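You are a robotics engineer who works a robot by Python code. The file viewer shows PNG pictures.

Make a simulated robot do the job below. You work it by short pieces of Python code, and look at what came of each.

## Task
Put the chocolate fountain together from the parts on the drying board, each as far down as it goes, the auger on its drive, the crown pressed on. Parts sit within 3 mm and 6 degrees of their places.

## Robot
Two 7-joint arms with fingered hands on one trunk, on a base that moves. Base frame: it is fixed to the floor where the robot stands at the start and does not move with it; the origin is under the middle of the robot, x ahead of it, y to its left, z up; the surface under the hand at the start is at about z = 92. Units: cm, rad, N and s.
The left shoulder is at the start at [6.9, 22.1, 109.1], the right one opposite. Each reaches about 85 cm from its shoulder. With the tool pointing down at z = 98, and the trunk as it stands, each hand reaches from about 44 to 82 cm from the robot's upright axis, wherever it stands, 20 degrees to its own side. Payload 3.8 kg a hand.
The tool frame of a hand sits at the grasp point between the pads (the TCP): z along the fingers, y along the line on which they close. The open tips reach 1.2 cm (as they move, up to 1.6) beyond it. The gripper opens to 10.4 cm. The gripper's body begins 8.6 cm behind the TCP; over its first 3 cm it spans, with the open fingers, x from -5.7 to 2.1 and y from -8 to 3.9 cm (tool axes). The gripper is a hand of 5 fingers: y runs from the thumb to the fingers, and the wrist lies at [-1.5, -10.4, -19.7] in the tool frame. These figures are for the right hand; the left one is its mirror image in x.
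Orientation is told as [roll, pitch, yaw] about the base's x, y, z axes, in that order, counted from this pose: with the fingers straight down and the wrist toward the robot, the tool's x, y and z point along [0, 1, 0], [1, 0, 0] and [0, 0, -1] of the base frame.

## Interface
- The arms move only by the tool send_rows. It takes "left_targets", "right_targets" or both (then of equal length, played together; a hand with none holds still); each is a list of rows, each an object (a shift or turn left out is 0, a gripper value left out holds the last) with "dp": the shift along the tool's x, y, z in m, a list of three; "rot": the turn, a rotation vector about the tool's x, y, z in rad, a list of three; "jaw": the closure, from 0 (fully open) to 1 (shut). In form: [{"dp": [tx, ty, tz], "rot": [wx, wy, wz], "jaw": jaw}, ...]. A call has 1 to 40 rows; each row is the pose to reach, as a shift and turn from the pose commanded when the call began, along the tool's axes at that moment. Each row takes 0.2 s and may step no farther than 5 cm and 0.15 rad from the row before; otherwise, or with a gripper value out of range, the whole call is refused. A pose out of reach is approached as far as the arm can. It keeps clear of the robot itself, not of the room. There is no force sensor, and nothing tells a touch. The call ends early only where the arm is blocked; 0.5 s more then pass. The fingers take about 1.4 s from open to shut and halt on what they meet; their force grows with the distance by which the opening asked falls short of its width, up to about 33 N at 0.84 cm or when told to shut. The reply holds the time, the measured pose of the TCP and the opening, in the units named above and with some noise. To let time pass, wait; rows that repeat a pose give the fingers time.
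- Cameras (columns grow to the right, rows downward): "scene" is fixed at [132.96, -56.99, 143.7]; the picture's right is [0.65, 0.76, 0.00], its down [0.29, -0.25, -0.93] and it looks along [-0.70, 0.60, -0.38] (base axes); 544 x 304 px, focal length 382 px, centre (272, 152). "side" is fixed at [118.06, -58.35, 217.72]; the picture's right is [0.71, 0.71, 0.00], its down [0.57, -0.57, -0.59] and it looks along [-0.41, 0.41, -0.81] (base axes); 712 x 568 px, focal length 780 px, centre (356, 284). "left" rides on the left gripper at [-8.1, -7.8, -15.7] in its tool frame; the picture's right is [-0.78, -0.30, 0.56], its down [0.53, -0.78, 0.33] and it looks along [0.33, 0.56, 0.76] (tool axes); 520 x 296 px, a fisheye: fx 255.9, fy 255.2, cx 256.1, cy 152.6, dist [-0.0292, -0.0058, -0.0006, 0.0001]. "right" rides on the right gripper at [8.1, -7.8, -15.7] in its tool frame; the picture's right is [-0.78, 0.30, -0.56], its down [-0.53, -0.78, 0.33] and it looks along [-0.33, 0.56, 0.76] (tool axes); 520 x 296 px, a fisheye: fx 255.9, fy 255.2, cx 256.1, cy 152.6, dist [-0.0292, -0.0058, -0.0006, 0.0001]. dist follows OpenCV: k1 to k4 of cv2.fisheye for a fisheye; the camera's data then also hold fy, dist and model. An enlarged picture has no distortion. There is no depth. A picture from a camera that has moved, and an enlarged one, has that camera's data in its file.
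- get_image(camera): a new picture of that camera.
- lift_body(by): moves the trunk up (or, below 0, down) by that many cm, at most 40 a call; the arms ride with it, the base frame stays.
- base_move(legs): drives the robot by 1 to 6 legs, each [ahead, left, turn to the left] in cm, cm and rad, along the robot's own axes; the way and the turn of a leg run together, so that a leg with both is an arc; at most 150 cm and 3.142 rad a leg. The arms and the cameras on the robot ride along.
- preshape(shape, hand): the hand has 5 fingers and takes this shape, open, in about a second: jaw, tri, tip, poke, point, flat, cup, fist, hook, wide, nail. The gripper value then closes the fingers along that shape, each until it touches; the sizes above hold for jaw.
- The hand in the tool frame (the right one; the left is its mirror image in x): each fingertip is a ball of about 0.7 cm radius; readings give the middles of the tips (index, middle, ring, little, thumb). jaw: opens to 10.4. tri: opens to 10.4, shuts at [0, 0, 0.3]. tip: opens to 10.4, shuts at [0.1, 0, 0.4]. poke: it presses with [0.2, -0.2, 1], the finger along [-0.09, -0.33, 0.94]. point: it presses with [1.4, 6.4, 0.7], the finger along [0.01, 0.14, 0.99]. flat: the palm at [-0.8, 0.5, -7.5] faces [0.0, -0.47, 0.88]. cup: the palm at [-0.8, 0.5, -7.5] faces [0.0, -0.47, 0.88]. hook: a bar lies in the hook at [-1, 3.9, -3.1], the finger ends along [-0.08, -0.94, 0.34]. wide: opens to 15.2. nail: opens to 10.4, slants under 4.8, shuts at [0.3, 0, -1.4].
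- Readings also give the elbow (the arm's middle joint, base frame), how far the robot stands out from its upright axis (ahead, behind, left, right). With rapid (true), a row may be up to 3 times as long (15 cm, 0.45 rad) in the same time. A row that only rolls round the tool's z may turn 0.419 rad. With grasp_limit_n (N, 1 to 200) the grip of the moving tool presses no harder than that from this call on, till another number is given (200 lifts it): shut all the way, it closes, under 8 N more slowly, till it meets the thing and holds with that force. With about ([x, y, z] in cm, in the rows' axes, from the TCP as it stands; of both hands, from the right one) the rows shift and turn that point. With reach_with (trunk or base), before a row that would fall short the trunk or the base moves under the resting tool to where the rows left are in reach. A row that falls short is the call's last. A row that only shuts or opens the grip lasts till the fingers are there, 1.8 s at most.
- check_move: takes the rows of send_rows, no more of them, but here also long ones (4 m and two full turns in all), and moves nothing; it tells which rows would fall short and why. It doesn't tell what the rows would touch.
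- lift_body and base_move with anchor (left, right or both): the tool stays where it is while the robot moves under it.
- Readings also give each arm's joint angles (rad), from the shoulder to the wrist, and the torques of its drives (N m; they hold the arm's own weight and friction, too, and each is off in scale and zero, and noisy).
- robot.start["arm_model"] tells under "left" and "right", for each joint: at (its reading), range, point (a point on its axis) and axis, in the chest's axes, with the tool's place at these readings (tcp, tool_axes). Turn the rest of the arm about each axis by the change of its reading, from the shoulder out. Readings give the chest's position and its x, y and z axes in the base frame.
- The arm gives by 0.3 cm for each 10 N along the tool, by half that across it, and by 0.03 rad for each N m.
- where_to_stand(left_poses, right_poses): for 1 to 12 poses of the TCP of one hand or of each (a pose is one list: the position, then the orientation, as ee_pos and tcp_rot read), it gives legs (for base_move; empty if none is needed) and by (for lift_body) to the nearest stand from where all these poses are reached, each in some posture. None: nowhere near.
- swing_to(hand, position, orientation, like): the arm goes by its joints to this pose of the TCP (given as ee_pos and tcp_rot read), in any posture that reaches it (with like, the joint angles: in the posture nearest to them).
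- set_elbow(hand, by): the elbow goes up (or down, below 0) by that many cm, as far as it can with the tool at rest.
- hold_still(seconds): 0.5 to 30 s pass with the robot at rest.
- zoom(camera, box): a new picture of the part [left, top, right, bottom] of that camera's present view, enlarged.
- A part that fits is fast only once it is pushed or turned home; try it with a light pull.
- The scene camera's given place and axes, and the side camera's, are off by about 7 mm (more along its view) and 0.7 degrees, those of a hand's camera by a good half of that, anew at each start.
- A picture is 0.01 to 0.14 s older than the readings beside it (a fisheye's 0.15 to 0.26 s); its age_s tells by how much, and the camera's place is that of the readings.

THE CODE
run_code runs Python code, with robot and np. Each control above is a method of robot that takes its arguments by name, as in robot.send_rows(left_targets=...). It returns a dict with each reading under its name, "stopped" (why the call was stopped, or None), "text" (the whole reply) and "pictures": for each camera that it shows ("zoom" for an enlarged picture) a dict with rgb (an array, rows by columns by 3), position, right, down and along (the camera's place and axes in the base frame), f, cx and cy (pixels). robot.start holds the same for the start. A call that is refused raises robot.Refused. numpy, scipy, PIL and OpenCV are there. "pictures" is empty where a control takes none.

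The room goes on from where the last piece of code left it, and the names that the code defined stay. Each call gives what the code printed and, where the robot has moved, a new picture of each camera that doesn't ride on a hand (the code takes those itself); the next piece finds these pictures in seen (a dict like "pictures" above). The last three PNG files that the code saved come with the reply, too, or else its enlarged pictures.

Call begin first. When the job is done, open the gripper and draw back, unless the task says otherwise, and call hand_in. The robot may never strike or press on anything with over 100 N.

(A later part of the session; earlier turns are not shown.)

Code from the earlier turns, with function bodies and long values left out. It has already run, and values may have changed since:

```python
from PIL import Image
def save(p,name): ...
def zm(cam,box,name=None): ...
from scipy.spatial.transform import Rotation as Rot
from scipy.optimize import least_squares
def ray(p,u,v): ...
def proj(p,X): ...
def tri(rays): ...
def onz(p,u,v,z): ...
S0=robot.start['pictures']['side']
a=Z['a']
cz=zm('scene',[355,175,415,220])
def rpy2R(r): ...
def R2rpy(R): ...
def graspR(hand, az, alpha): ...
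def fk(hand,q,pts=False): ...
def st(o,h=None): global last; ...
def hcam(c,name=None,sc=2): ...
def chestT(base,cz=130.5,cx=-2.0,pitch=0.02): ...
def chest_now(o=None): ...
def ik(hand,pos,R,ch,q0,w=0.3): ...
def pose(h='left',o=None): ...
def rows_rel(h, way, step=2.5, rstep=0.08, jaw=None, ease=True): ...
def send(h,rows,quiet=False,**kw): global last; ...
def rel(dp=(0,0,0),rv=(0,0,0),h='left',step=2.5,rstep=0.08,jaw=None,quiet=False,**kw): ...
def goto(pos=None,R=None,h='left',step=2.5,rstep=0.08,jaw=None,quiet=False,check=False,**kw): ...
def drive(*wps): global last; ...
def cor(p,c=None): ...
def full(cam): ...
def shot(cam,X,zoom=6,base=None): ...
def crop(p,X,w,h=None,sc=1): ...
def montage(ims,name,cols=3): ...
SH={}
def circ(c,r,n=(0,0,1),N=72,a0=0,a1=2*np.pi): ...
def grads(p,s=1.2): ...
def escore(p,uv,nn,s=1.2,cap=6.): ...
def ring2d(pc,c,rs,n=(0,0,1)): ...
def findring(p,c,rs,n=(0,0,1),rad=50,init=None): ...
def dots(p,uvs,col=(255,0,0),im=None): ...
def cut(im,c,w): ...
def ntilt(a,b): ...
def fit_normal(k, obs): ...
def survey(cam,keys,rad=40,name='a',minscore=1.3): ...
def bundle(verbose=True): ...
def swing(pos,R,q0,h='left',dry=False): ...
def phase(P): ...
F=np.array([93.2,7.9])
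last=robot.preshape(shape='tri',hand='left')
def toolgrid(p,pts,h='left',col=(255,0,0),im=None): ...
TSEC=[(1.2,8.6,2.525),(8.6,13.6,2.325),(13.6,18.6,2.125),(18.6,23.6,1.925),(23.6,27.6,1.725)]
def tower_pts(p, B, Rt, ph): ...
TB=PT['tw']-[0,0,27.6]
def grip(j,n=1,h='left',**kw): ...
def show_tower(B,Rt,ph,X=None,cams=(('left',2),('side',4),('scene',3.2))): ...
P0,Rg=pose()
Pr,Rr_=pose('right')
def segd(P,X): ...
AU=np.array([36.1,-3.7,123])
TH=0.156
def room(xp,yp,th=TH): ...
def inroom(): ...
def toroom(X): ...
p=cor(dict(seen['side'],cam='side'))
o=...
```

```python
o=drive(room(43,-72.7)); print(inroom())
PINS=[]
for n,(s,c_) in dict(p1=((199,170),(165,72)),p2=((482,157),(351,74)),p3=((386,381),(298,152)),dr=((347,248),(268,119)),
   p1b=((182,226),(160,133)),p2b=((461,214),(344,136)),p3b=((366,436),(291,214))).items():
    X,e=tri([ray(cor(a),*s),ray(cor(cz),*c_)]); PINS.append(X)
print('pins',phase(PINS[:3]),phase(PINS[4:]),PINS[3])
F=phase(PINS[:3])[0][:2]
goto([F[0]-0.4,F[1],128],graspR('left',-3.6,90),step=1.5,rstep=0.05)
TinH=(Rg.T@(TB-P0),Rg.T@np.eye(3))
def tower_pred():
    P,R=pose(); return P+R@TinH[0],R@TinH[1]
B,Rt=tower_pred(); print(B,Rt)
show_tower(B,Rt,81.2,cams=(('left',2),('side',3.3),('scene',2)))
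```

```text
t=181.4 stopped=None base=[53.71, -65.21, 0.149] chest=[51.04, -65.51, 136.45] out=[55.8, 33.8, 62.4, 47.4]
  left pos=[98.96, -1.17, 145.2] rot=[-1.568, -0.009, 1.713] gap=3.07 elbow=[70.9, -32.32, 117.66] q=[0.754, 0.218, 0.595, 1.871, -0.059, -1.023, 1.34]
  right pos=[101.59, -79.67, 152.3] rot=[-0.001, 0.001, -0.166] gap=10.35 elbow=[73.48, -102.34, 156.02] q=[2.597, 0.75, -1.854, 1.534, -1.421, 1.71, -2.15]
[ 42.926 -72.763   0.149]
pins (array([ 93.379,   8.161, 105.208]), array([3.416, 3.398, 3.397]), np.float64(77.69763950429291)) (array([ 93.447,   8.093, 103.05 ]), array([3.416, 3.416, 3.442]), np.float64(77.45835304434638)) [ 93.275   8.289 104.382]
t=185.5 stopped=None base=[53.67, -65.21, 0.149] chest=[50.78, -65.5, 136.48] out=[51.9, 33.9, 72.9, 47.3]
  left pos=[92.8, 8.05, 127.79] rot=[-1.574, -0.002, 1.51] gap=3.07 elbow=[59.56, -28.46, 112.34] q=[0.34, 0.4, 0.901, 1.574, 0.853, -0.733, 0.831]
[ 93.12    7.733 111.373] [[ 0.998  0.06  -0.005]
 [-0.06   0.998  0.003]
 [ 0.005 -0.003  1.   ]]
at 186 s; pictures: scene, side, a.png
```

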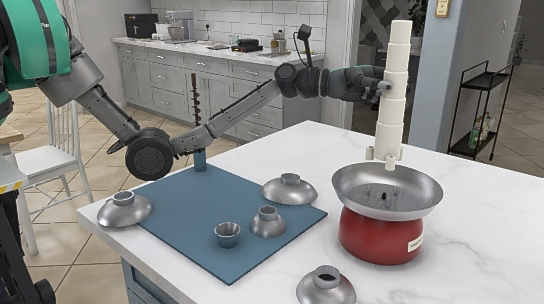

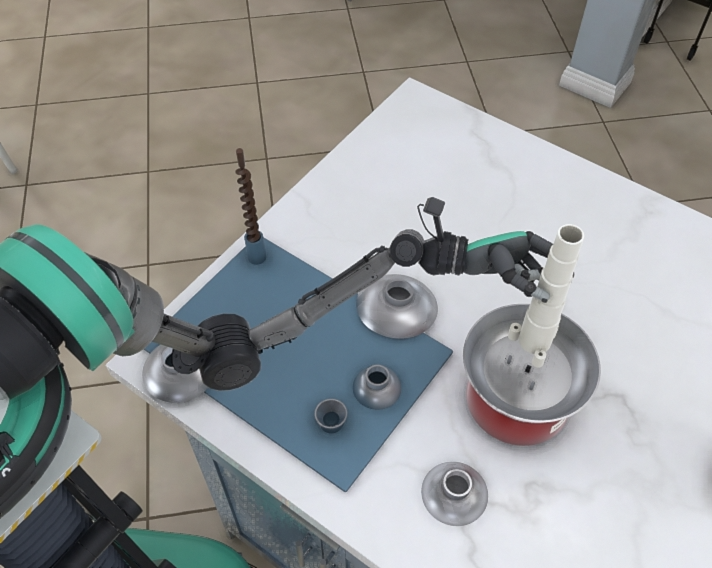

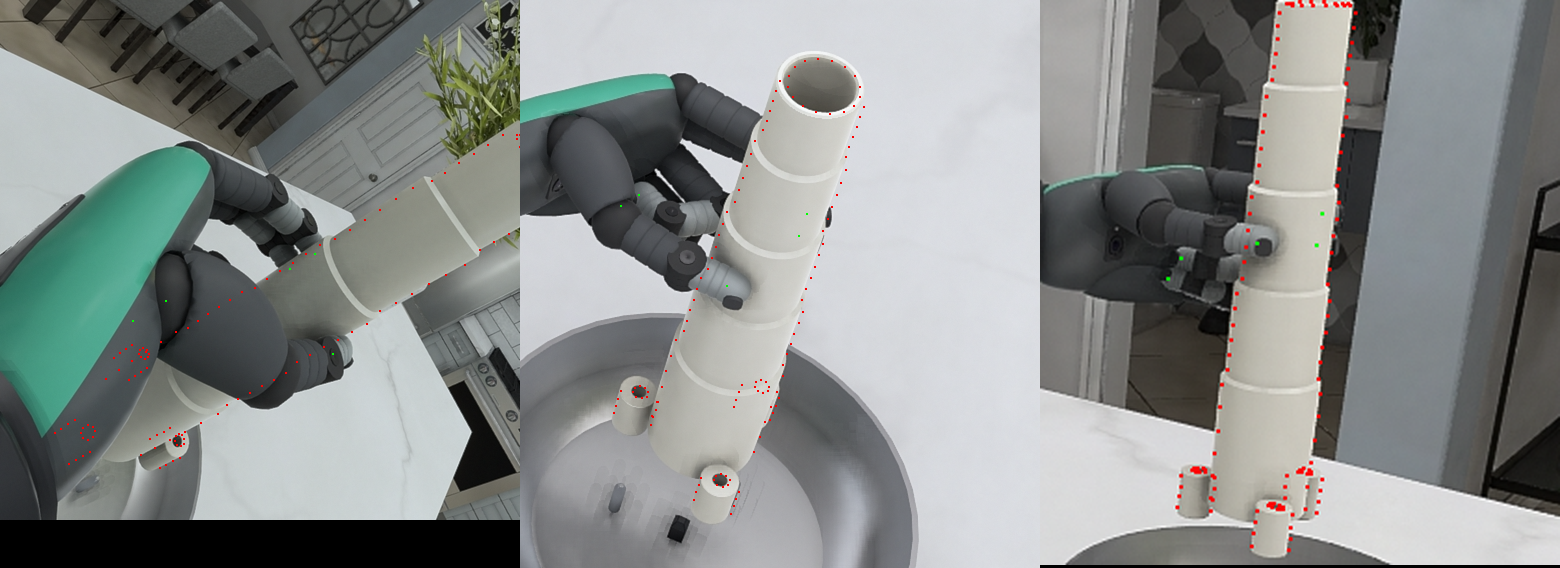

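```python
def sil(pc,c,ax,z0,z1,r,n=8,m=0.4):
    d=c+ax*(z0+z1)/2-pc['position']; d=d-ax*(d@ax); L=np.linalg.norm(d); d/=L; s=np.cross(ax,d); out=[]
    for sg in(-1,1):
        off=sg*s*r*np.sqrt(1-(r/L)**2)-d*r*r/L
        out+= [c+ax*z+off for z in np.linspace(z0+m,z1-m,n)]
    return np.array(out),np.tile(ax,(2*n,1))
def ringc(c,r,ax,n=24):
    P=circ(c,r,ax,n); T=np.cross(ax,P-c); return P,T/np.linalg.norm(T,axis=1)[:,None]
def hidden(pc,P,cyls,eps=0.06):
    D=pc['position']-P; D/=np.linalg.norm(D,axis=1)[:,None]; t=np.arange(0.3,30,0.15)
    X=P[:,None]+D[:,None]*t[None,:,None]; h=np.zeros(len(P),bool)
    for c,ax,z0,z1,r in cyls:
        z=(X-c)@ax; rr=np.linalg.norm(X-c-z[...,None]*ax,axis=2)
        h|=((z>z0+eps)&(z<z1-eps)&(rr<r-eps)).any(1)
    return h
def edgefit(pics,model,x0,sig,ws=(12,6,3,3),gmin=1.5,cors=None):
    x=np.array(x0,float); x0=x.copy(); sig=np.array(sig,float); pcs=[cor(p) for p in pics]
    for w in ws:
        M=[]
        for p,pc in zip(pics,pcs):
            P,T,vis=model(x,pc,True); uv=proj(pc,P); t=proj(pc,P+T*0.02)-uv; t/=np.linalg.norm(t,axis=1)[:,None]+1e-12
            nn=np.stack([t[:,1],-t[:,0]],1); H,W=p['rgb'].shape[:2]
            vis=vis&(uv[:,0]>w+2)&(uv[:,0]<W-w-2)&(uv[:,1]>w+2)&(uv[:,1]<H-w-2)
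            s=np.arange(-w,w+0.01,0.25); g=np.expm1(escore(p,uv[:,None]+nn[:,None]*s[None,:,None],nn[:,None],1.0))*1.5
            k=(g*np.exp(-0.5*(s/w)**2)).argmax(1); gm=g[np.arange(len(k)),k]
            ok=vis&(gm>gmin)&(k>0)&(k<len(s)-1)
            M.append((ok,uv+nn*s[k][:,None],nn))
        def f(x):
            r=[((proj(pc,model(x,pc,False)[0])-m[1])*m[2]).sum(1)[m[0]] for pc,m in zip(pcs,M)]
            return np.r_[np.concatenate(r),(x-x0)/sig]
        s_=least_squares(f,x,loss='cauchy',f_scale=max(0.7,w/5),x_scale=np.minimum(sig,1)); x=s_.x
    r=s_.fun[:-len(x)]; sd=np.sqrt(np.diag(np.linalg.pinv(s_.jac.T@s_.jac)))
    ims=[]
    for p,pc,m in zip(pics,pcs,M):
        P,T,vis=model(x,pc,True); uv=proj(pc,P); e=np.abs(((uv-m[1])*m[2]).sum(1))
        im=dots(p,uv[vis&~(m[0]&(e<1.5))],(255,0,0)); ims.append(dots(p,uv[m[0]&(e<1.5)],(0,200,0),im))
    return x,sd,ims,(len(r),float(np.median(np.abs(r))))
TD=dict(r=[2.525,2.325,2.125,1.925,1.725],rin=1.43,Rf=3.55,rf=0.8,rh=0.33,hf=2.8,H=27.6)
def tower_model(x,pc,v):
    B=x[:3]; Rt=Rot.from_euler('zxy',[np.radians(x[5]),np.radians(x[3]),np.radians(x[4])]).as_matrix(); ax=Rt[:,2]
    dr,Rf,rf,rh,H=x[6:11]
    Ps=[];Ts=[];cy=[]
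    for (z0,z1,r) in TSEC:
        if z0<2: z0=3.2
        a_,t_=sil(pc,B,ax,z0,z1,r+dr,12);Ps.append(a_);Ts.append(t_);cy.append((B,ax,1.2 if z0<4 else z0,min(z1,H),r+dr))
    a_,t_=ringc(B+ax*H,1.43,ax,32);Ps.append(a_);Ts.append(t_)
    for k in range(3):
        e=Rt@np.array([np.cos(k*2*np.pi/3),np.sin(k*2*np.pi/3),0])
        a_,t_=ringc(B+3.41*e+ax*2.8,rh,ax,20);Ps.append(a_);Ts.append(t_)
        a_,t_=sil(pc,B+Rf*e,ax,0,2.8,rf,8,0.3);Ps.append(a_);Ts.append(t_)
        a_,t_=ringc(B+Rf*e,rf,ax,20);Ps.append(a_);Ts.append(t_);cy.append((B+Rf*e,ax,0,2.8,rf))
    P=np.vstack(Ps);T=np.vstack(Ts)
    return P,T,(~hidden(pc,P,cy,0.03) if v else None)
TX=np.array([0,3.55,0.8,0.33,27.6])
def tower_x(B,Rt,ph=81.2):
    e=Rot.from_matrix(Rt@Rot.from_euler('z',np.radians(ph)).as_matrix()).as_euler('zxy',degrees=True)
    return np.r_[B,e[1],e[2],e[0],TX]
def fit_tower(x0,dims=0.05,ws=(12,6,3,3)):
    B=x0[:3]
    pics=[shot('side',B+[0,0,3]),shot('side',B+[0,0,22]),shot('scene',B+[0,0,3]),shot('scene',B+[0,0,23],zoom=5)]
    x,sd,ims,q=edgefit(pics,tower_model,x0,[1,1,1,3,3,5]+[dims]*5,ws)
    print('x',x,'\nsd',sd,q); montage(ims,'a',2); return x
xt=fit_tower(tower_x(*tower_pred()),dims=0.2)
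```

```text
x [ 93.023   7.688 111.422   0.173  -0.347  77.637   0.031   3.429   0.88    0.345  27.788] 
sd [0.007 0.013 0.011 0.038 0.021 0.098 0.002 0.009 0.006 0.005 0.015] (456, 0.2567726354333093)
at 186 s; pictures: a.png
```

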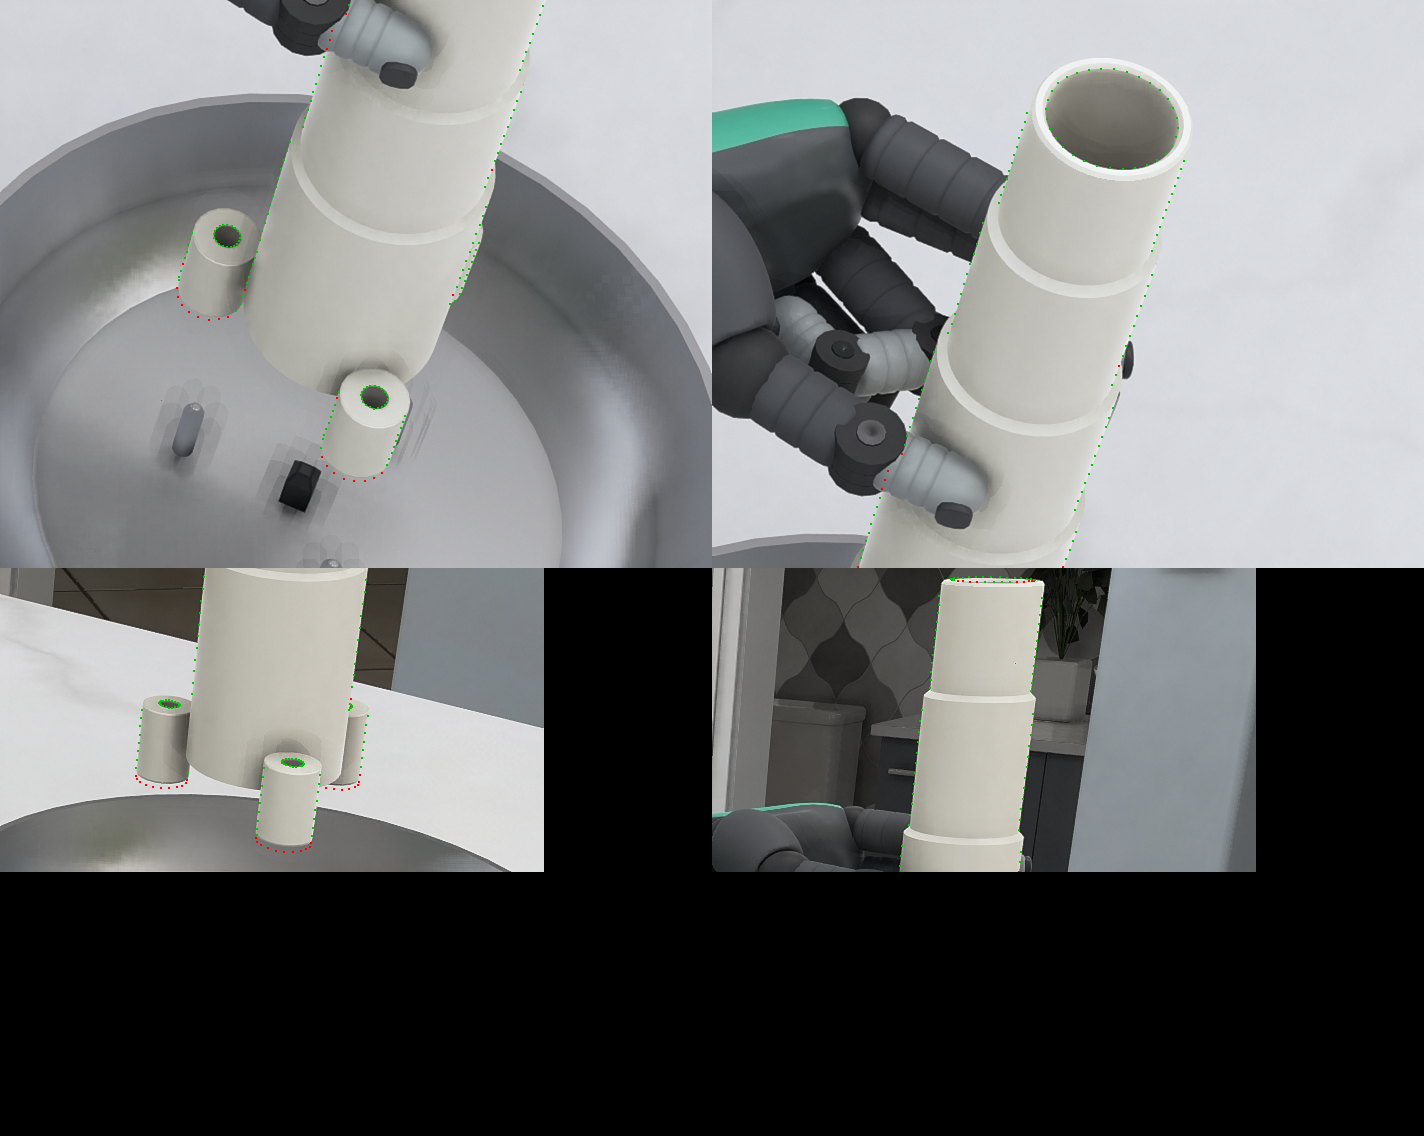

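```python
UP=np.array([0,0,1.])
def base_model(x,pc,v):
    cx,cy,zf,rf,zr,rr,ph,rp=x; Ps=[];Ts=[];vs=[]
    a_,t_=ringc(np.array([cx,cy,zf]),rf,UP,90);Ps.append(a_);Ts.append(t_)
    d=pc['position']-a_; X=a_+d*((zr-zf)/d[:,2])[:,None]; vs.append(np.hypot(X[:,0]-cx,X[:,1]-cy)<rr-0.6)
    a_,t_=ringc(np.array([cx,cy,zr]),rr,UP,120);Ps.append(a_);Ts.append(t_);vs.append(np.ones(120,bool))
    for k in range(3):
        an=np.radians(ph+120*k); c=np.array([cx+3.41*np.cos(an),cy+3.41*np.sin(an),zf])
        a_,t_=sil(pc,c,UP,0.2,1.7,rp,8,0.1);Ps.append(a_);Ts.append(t_);vs.append(np.ones(16,bool))
    return np.vstack(Ps),np.vstack(Ts),np.concatenate(vs)
pics=[SH['side','dr'],SH['scene','dr'],a,cz]
pc=cor(SH['side','dr']); print(onz(cor(dict(S0,cam='side')),465,355,107.5),onz(cor(dict(S0,cam='side')),600,368,107.5))
xb,sd,ims,q=edgefit(pics,base_model,[93.4,8.15,102.9,7.2,107.5,10.5,77.6,0.28],[.3,.3,.5,.5,1,.5,2,.05],ws=(16,10,6,3,3))
print(xb,sd,q); montage([ims[0],ims[2],ims[1],ims[3]],'a',2)
```

```text
[ 85.253   0.632 107.5  ] [102.479  14.25  107.5  ]
[ 93.401   8.136 102.971   7.406 107.34   10.833  77.543   0.3  ] [0.004 0.007 0.01  0.003 0.022 0.012 0.056 0.002] (416, 0.245997787710605)
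at 186 s; pictures: a.png
```

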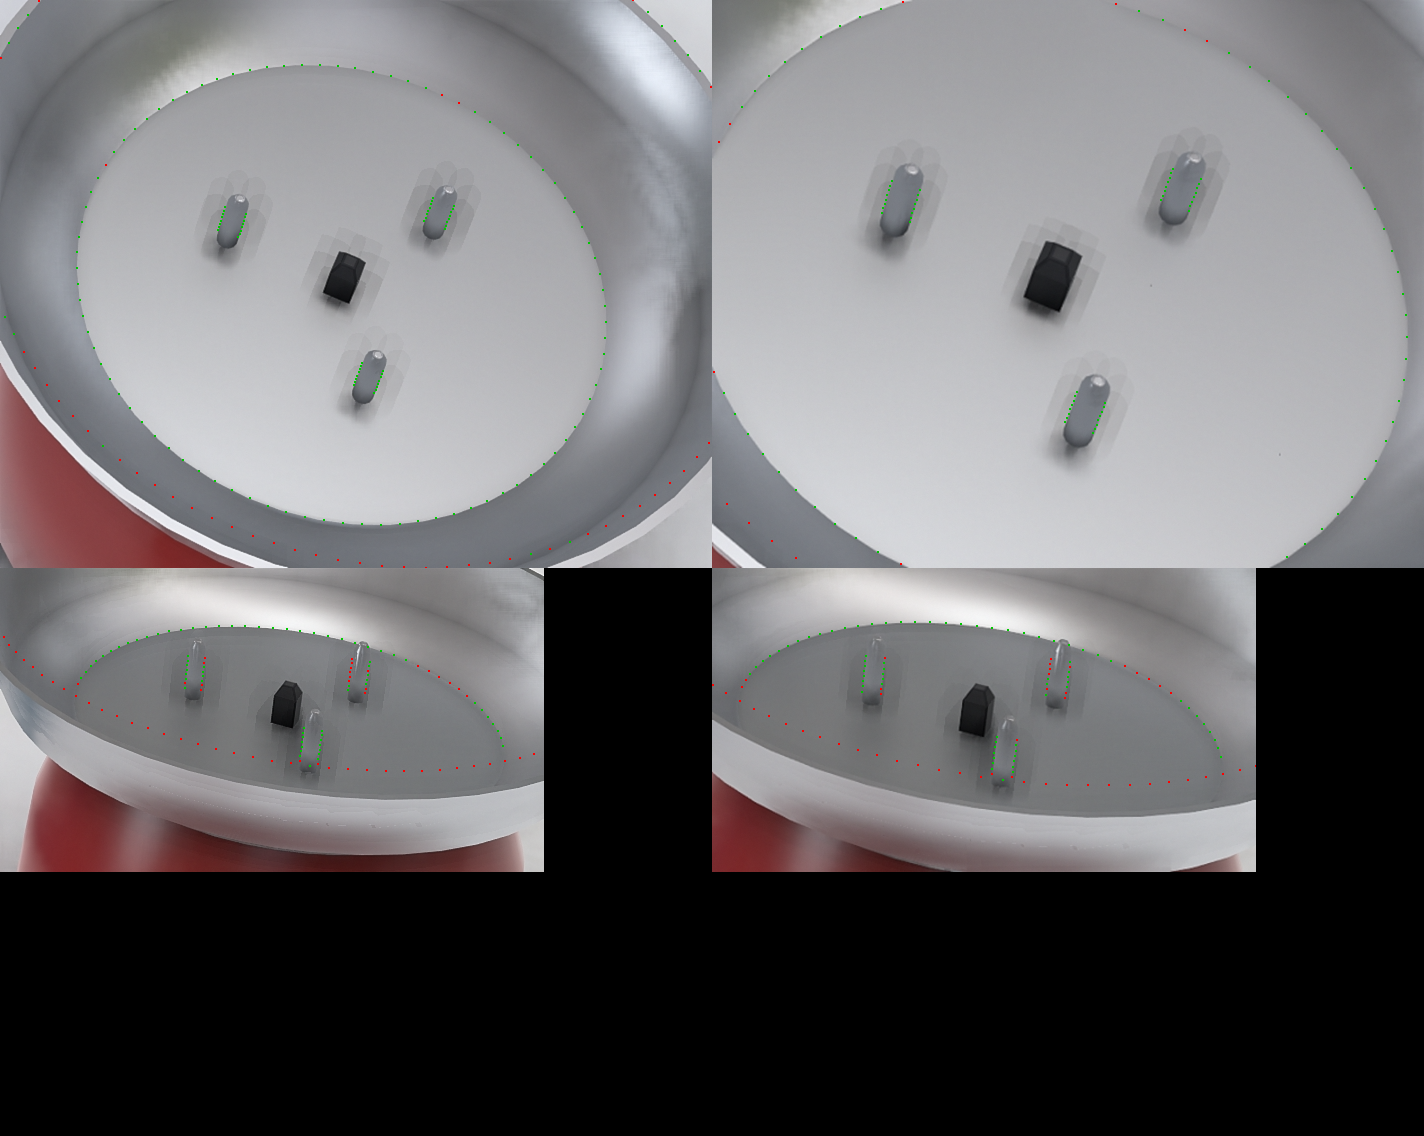

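```python
FC=np.array([93.40,8.14,102.97]); PH=77.54
def tower_model(x,pc,v):
    B=x[:3]; Rt=Rot.from_euler('zxy',[np.radians(x[5]),np.radians(x[3]),np.radians(x[4])]).as_matrix(); ax=Rt[:,2]
    dr,Rf,rf,rh,H=x[6:11]
    Ps=[];Ts=[];cy=[]
    for (z0,z1,r) in TSEC:
        if z0<2: z0=3.2
        a_,t_=sil(pc,B,ax,z0,z1-0.2,r+dr,12);Ps.append(a_);Ts.append(t_);cy.append((B,ax,1.2 if z0<4 else z0,min(z1,H),r+dr))
    a_,t_=ringc(B+ax*H,1.43,ax,32);Ps.append(a_);Ts.append(t_)
    for k in range(3):
        e=Rt@np.array([np.cos(k*2*np.pi/3),np.sin(k*2*np.pi/3),0])
        a_,t_=ringc(B+3.41*e+ax*2.6,rh,ax,20);Ps.append(a_);Ts.append(t_)
        a_,t_=sil(pc,B+Rf*e,ax,0,2.6,rf,8,0.3);Ps.append(a_);Ts.append(t_)
        a_,t_=ringc(B+Rf*e,rf,ax,20);Ps.append(a_);Ts.append(t_);cy.append((B+Rf*e,ax,0,2.6,rf))
    P=np.vstack(Ps);T=np.vstack(Ts)
    return P,T,(~hidden(pc,P,cy,0.03) if v else None)
TX=np.array([0.03,3.42,0.88,0.345,27.59]); xt[2]+=0.2; xt[6:]=TX
def xR(x): return Rot.from_euler('zxy',np.radians([x[5],x[3],x[4]])).as_matrix()
def move_obj(B,Ro,Bt,Rt,step=0.8,rstep=0.02,**kw):
    P,R=pose(); dR=Rt@Ro.T
    return rel(Bt+dR@(P-B)-P,Rot.from_matrix(dR).as_rotvec(),step=step,rstep=rstep,**kw)
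tgt=np.r_[FC[:2],106.1,0,0,PH,TX]
move_obj(xt[:3],xR(xt),tgt[:3],xR(tgt))
def montage(ims,name,cols=3):
    ims=[Image.fromarray(i['rgb']) if isinstance(i,dict) else i for i in ims]
    rws=[ims[i:i+cols] for i in range(0,len(ims),cols)]
    M=Image.new('RGB',(max(sum(i.size[0] for i in r) for r in rws),sum(max(i.size[1] for i in r) for r in rws))); y=0
    for r in rws:
        x=0
        for i in r: M.paste(i,(x,y)); x+=i.size[0]
        y+=max(i.size[1] for i in r)
    M.save(name+'.png')
xt=fit_tower(tgt,dims=0.02)
```

```text
t=187.6 stopped=None base=[53.67, -65.21, 0.149] chest=[50.77, -65.49, 136.48] out=[52.1, 33.9, 73.4, 47.3]
  left pos=[93.32, 8.69, 122.42] rot=[-1.57, 0.006, 1.507] gap=3.07 elbow=[58.79, -28.82, 111.96] q=[0.298, 0.377, 0.899, 1.466, 0.997, -0.635, 0.667]
x [ 93.544   8.536 106.181   1.135  -0.513  77.476   0.033   3.41    0.903   0.345  27.566] 
sd [0.006 0.011 0.011 0.037 0.02  0.075 0.002 0.007 0.005 0.005 0.017] (492, 0.25003323799749205)
at 188 s; pictures: scene, side, a.png
```

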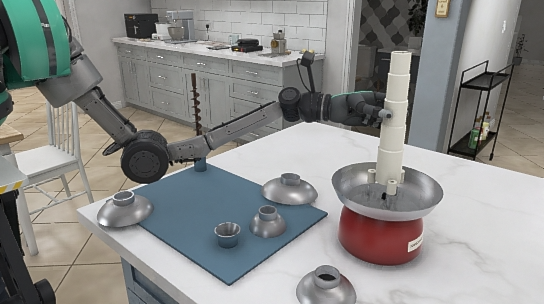

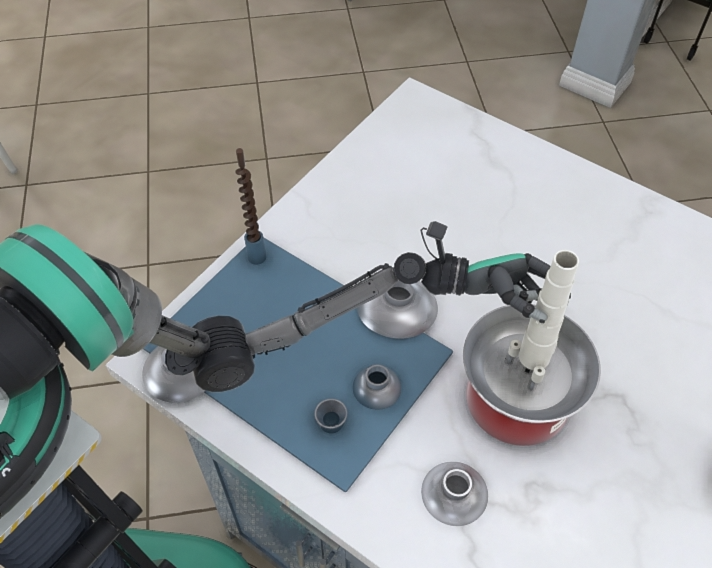

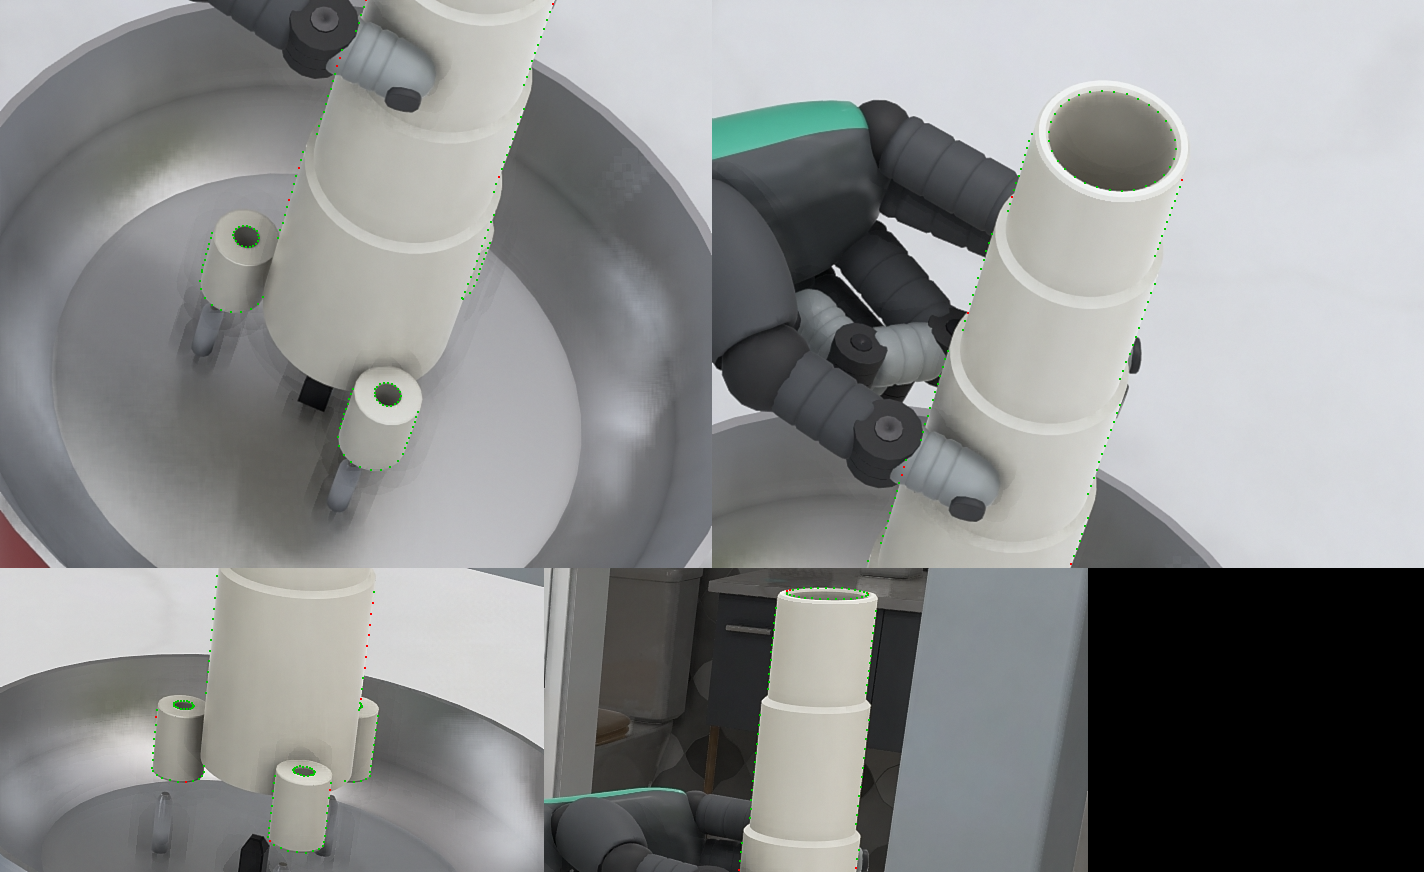

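```python
tgt[2]=105.8
for i in range(4):
    move_obj(xt[:3],xR(xt),tgt[:3],xR(tgt),step=0.3,rstep=0.008,quiet=True)
    last=robot.hold_still(seconds=0.5); print(last['left_ee_pos'],last['left_tcp_rot'])
    xt=fit_tower(tgt,dims=0.02)
    if np.linalg.norm(xt[:2]-tgt[:2])<0.07 and np.hypot(xt[3],xt[4])<0.6 and abs(xt[5]-PH)<0.7: break
```

```text
[93.26, 8.43, 122.1] [-1.56, 0.015, 1.509]
x [ 93.427   8.234 105.913   0.361   0.124  77.554   0.032   3.407   0.905   0.349  27.589] 
sd [0.006 0.01  0.011 0.032 0.018 0.077 0.002 0.007 0.005 0.005 0.014] (493, 0.24951398019893092)
[93.22, 8.45, 122.21] [-1.563, 0.031, 1.507]
x [ 93.432   7.69  105.876  -1.395   0.001  77.61    0.033   3.411   0.903   0.346  27.589] 
sd [0.006 0.01  0.011 0.033 0.018 0.072 0.002 0.008 0.005 0.004 0.013] (489, 0.25028449486670373)
[93.27, 8.67, 122.06] [-1.564, 0.009, 1.51]
x [ 93.461   8.099 105.837  -0.335  -0.182  77.677   0.033   3.409   0.907   0.345  27.594] 
sd [0.006 0.011 0.012 0.035 0.019 0.072 0.002 0.007 0.005 0.005 0.015] (490, 0.24975545886576095)
[93.15, 8.49, 121.91] [-1.56, -0.002, 1.503]
x [ 93.374   8.143 105.733   0.195  -0.086  77.336   0.033   3.407   0.903   0.345  27.591] 
sd [0.006 0.01  0.011 0.033 0.018 0.07  0.002 0.007 0.005 0.005 0.014] (491, 0.24980267946973475)
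at 193 s; pictures: scene, side, a.png
```

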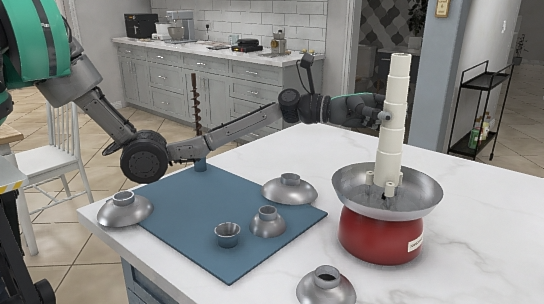

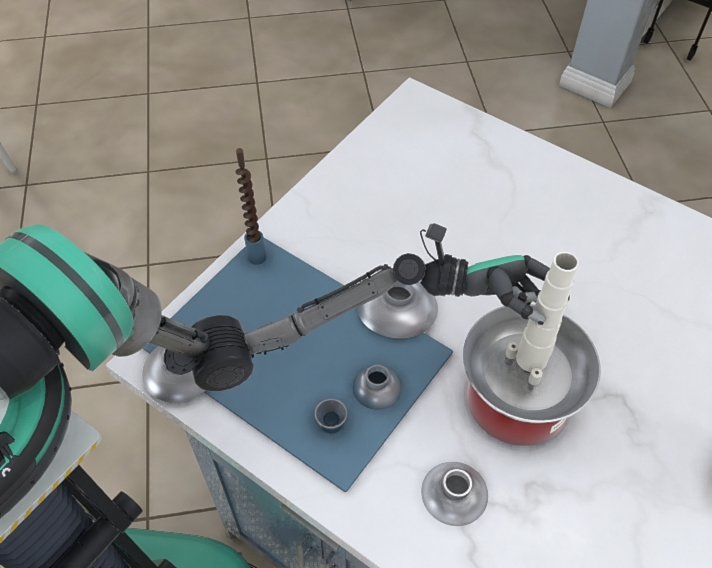

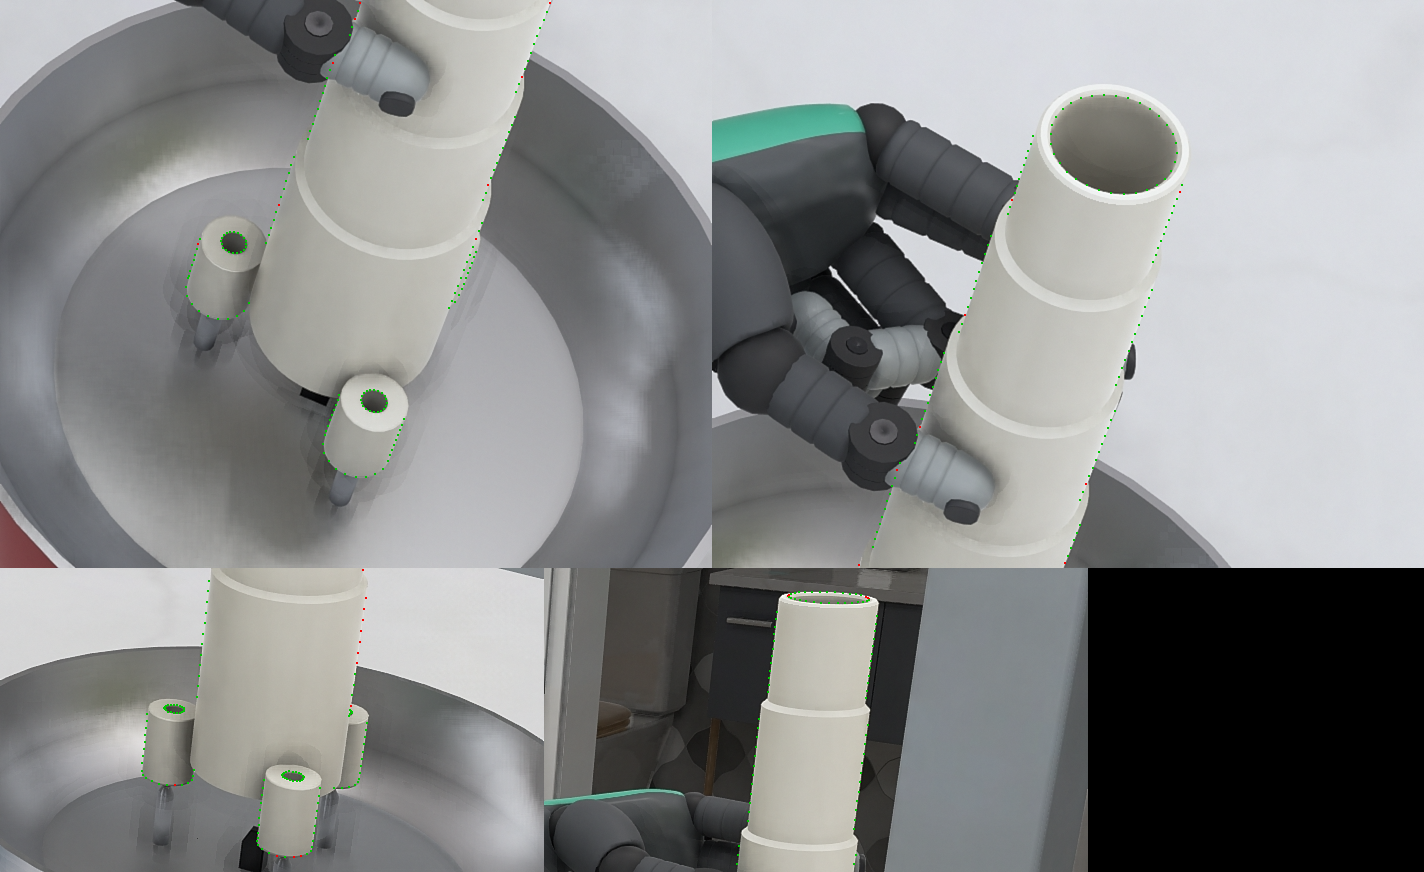

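```python
rel([0,0,-1.1],step=0.25)
xt[2]-=1.1
xt=fit_tower(xt,dims=0.02)
```

```text
t=194.5 stopped=None base=[53.67, -65.21, 0.149] chest=[50.78, -65.49, 136.48] out=[52.1, 33.9, 73.5, 47.3]
  left pos=[93.2, 8.71, 120.86] rot=[-1.561, -0.001, 1.501] gap=3.11 elbow=[58.26, -29.09, 111.79] q=[0.283, 0.375, 0.899, 1.436, 1.052, -0.616, 0.6]
x [ 93.386   8.176 104.636  -0.163  -0.091  77.422   0.031   3.405   0.906   0.347  27.59 ] 
sd [0.006 0.011 0.012 0.034 0.019 0.077 0.002 0.007 0.005 0.005 0.015] (493, 0.2517952936763347)
at 195 s; pictures: scene, side, a.png
```

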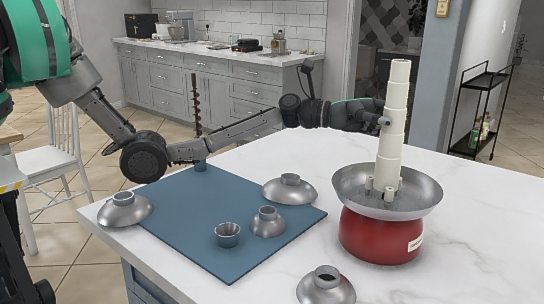

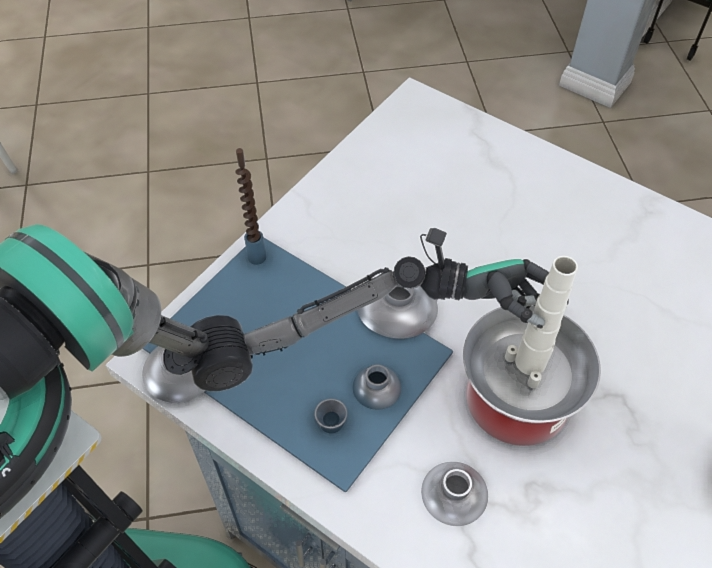

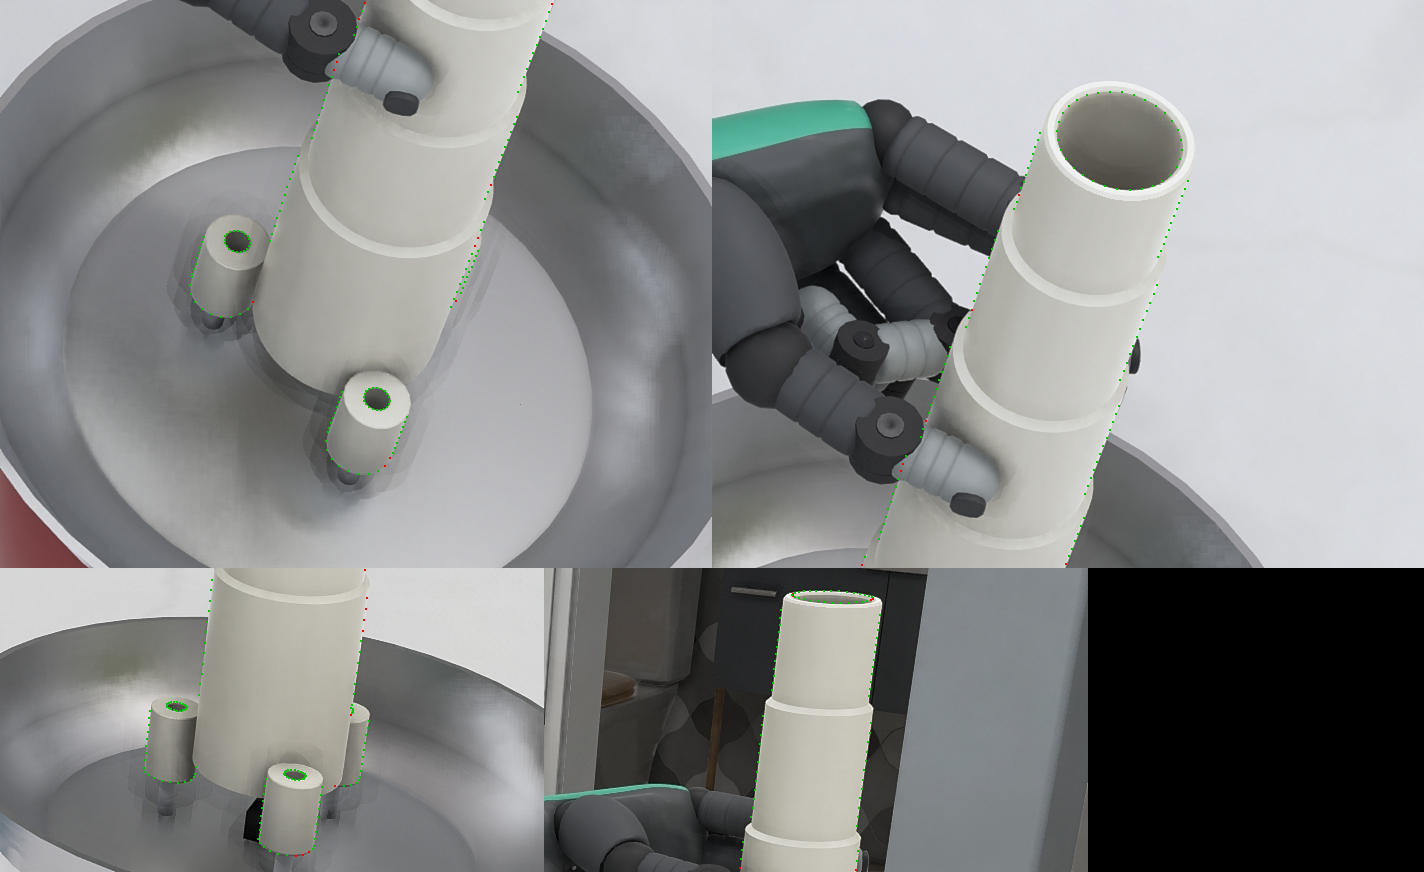

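```python
rel([0,0,-1.0],step=0.25,quiet=True); xt[2]-=1.0
xt=fit_tower(xt,dims=0.02)
rel([0,0,-(xt[2]-FC[2])-0.25],step=0.2); xt[2]=FC[2]
xt=fit_tower(xt,dims=0.02)
```

```text
x [ 93.439   8.118 103.659   0.112  -0.534  77.115   0.034   3.407   0.908   0.346  27.594] 
sd [0.006 0.011 0.012 0.037 0.021 0.081 0.002 0.007 0.005 0.005 0.018] (496, 0.25733040012642494)
t=197.7 stopped=None base=[53.67, -65.21, 0.149] chest=[50.75, -65.54, 136.52] out=[52.0, 33.9, 73.3, 47.4]
  left pos=[93.2, 8.59, 119.17] rot=[-1.561, -0.004, 1.506] gap=3.05 elbow=[58.1, -29.4, 111.28] q=[0.271, 0.365, 0.899, 1.403, 1.119, -0.588, 0.525]
x [ 93.426   8.162 103.01    0.173  -0.202  77.1     0.034   3.41    0.899   0.348  27.591] 
sd [0.006 0.011 0.011 0.037 0.02  0.088 0.002 0.007 0.006 0.004 0.015] (493, 0.25342644185883934)
at 198 s; pictures: scene, side, a.png
```

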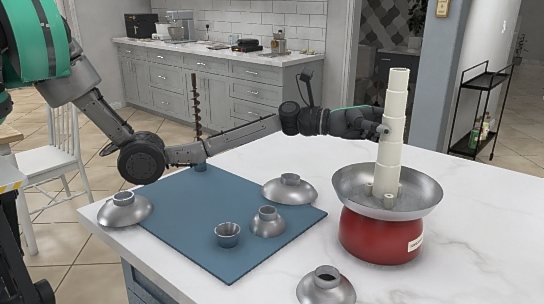

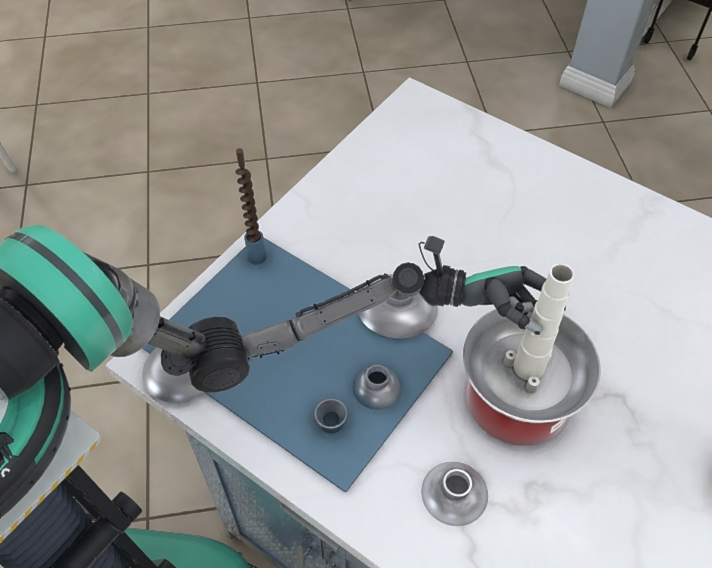

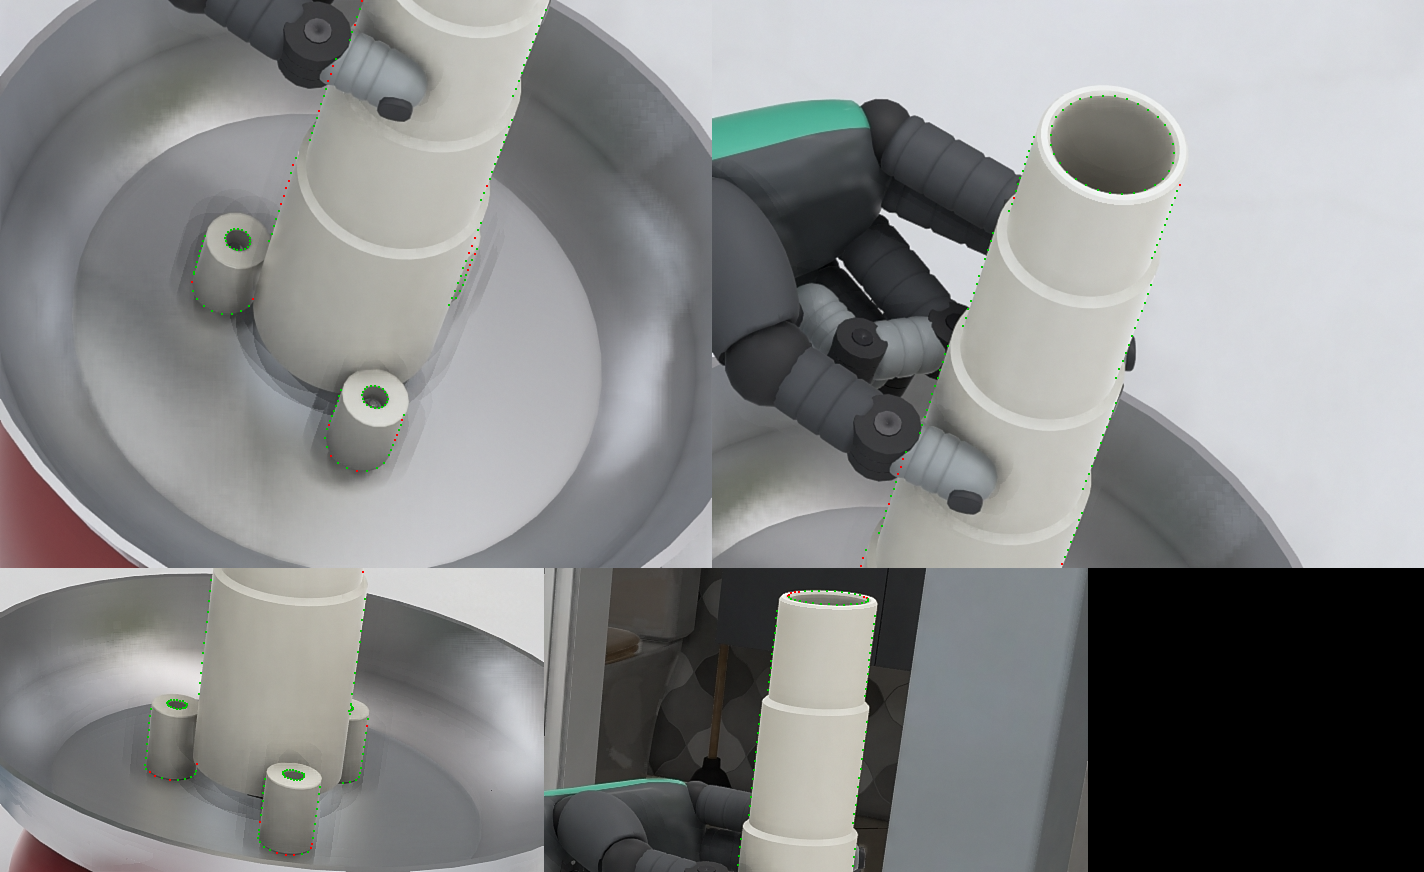

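```python
rel([0,0,-0.35],step=0.15,quiet=True)
xt=fit_tower(xt,dims=0.02)
rel([0,0,0.4],step=0.2,quiet=True)
grip(0.5); grip(0.1)
rel([-8,0.5,0],step=1.5)
xt=fit_tower(xt,dims=0.02); XT=xt.copy()
```

```text
x [ 93.391   8.128 103.004   0.065  -0.142  76.936   0.033   3.409   0.9     0.346  27.591] 
sd [0.006 0.011 0.012 0.037 0.02  0.081 0.002 0.007 0.005 0.004 0.016] (490, 0.2499255965919241)
gap 5.16 [[-0.85, 3.29, 0.39], [0.84, 3.31, 0.4], [2.5, -0.69, -5.51], [3.61, -0.81, -6.23], [0.03, -3.33, 0.32]] None
gap 9.55 [[-0.95, 5.43, 0.41], [0.87, 5.28, 0.38], [2.5, -0.69, -5.51], [3.61, -0.81, -6.23], [0.04, -5.49, 0.3]] None
t=204.2 stopped=None base=[53.67, -65.21, 0.149] chest=[50.74, -65.49, 136.52] out=[51.9, 33.9, 76.7, 47.4]
  left pos=[85.13, 9.16, 118.91] rot=[-1.56, -0.002, 1.502] gap=9.55 elbow=[53.52, -30.04, 110.05] q=[0.106, 0.351, 1.052, 1.529, 1.244, -0.7, 0.503]
x [ 93.368   8.122 103.002   0.13    0.04   77.024   0.032   3.409   0.898   0.346  27.595] 
sd [0.006 0.012 0.012 0.04  0.021 0.088 0.002 0.008 0.006 0.005 0.017] (497, 0.25323222401102846)
at 204 s; pictures: scene, side, a.png
```

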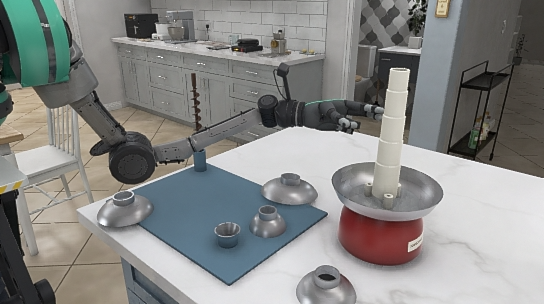

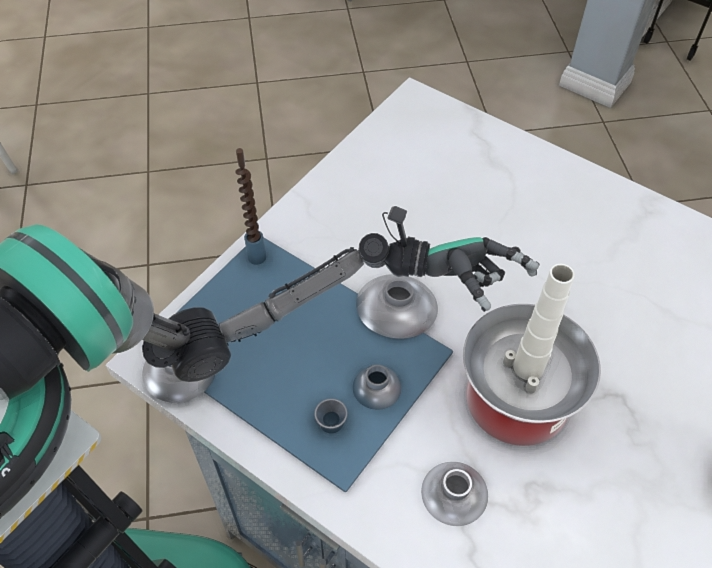

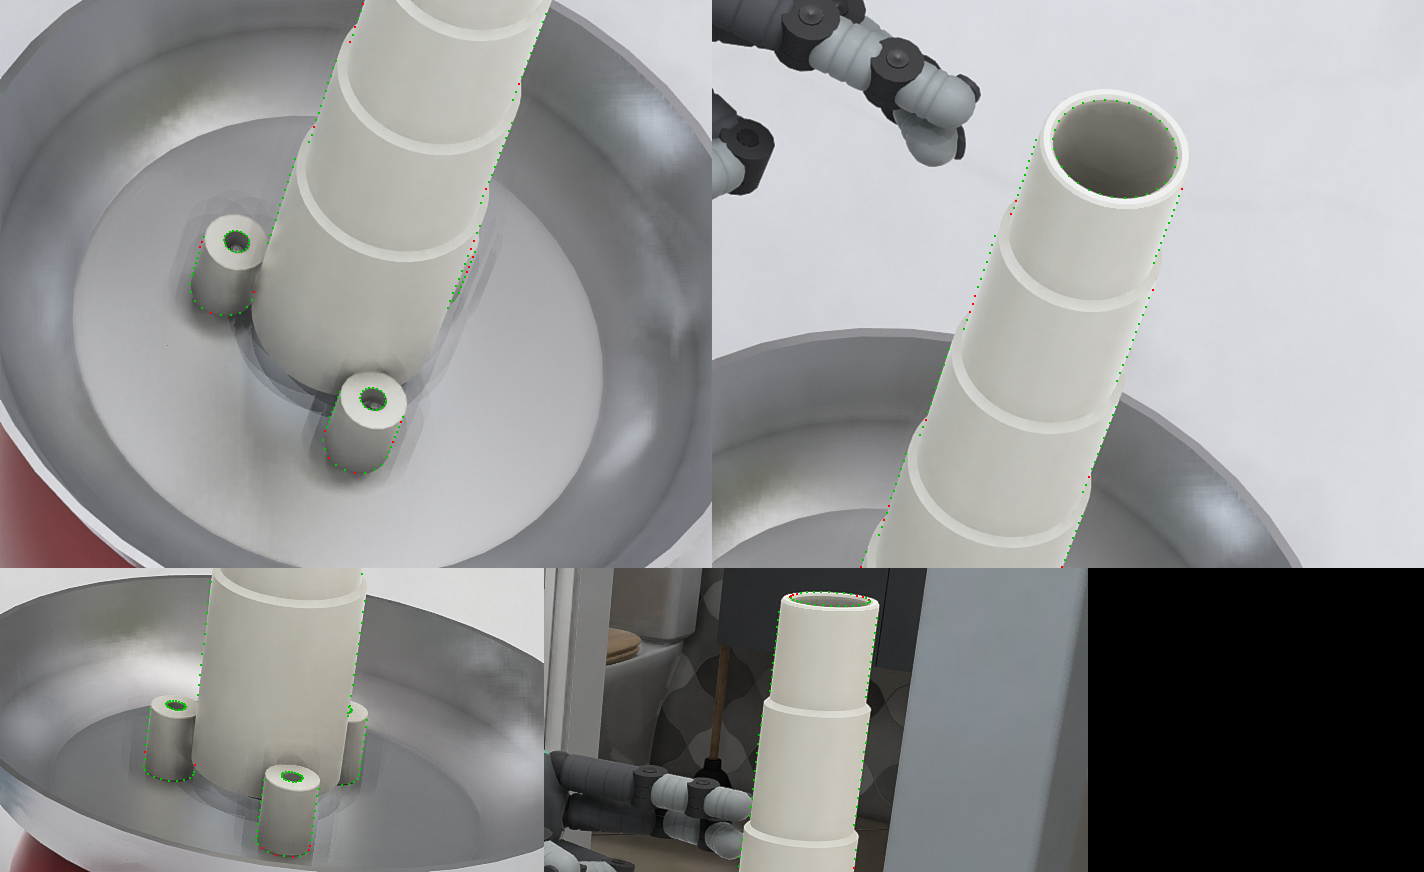

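```python
def boost(p,g=0.5):
    q=dict(p); q['rgb']=(255*(p['rgb']/255.)**g).astype(np.uint8); return q
ca=crop(a,FC+[0,0,0.8],500,500,5); cb=crop(cz,FC+[0,0,0.8],500,500,6)
montage([boost(ca),boost(cb)],'a',2)
rel([-5,-2,14],step=2.5)
```

```text
t=206.2 stopped=None base=[53.67, -65.21, 0.149] chest=[50.74, -65.49, 136.52] out=[51.9, 33.9, 75.6, 47.4]
  left pos=[80.2, 7.23, 132.94] rot=[-1.558, -0.001, 1.503] gap=9.55 elbow=[51.78, -26.85, 112.04] q=[0.058, 0.482, 1.155, 1.845, 1.028, -0.946, 0.974]
at 206 s; pictures: scene, side, a.png
```

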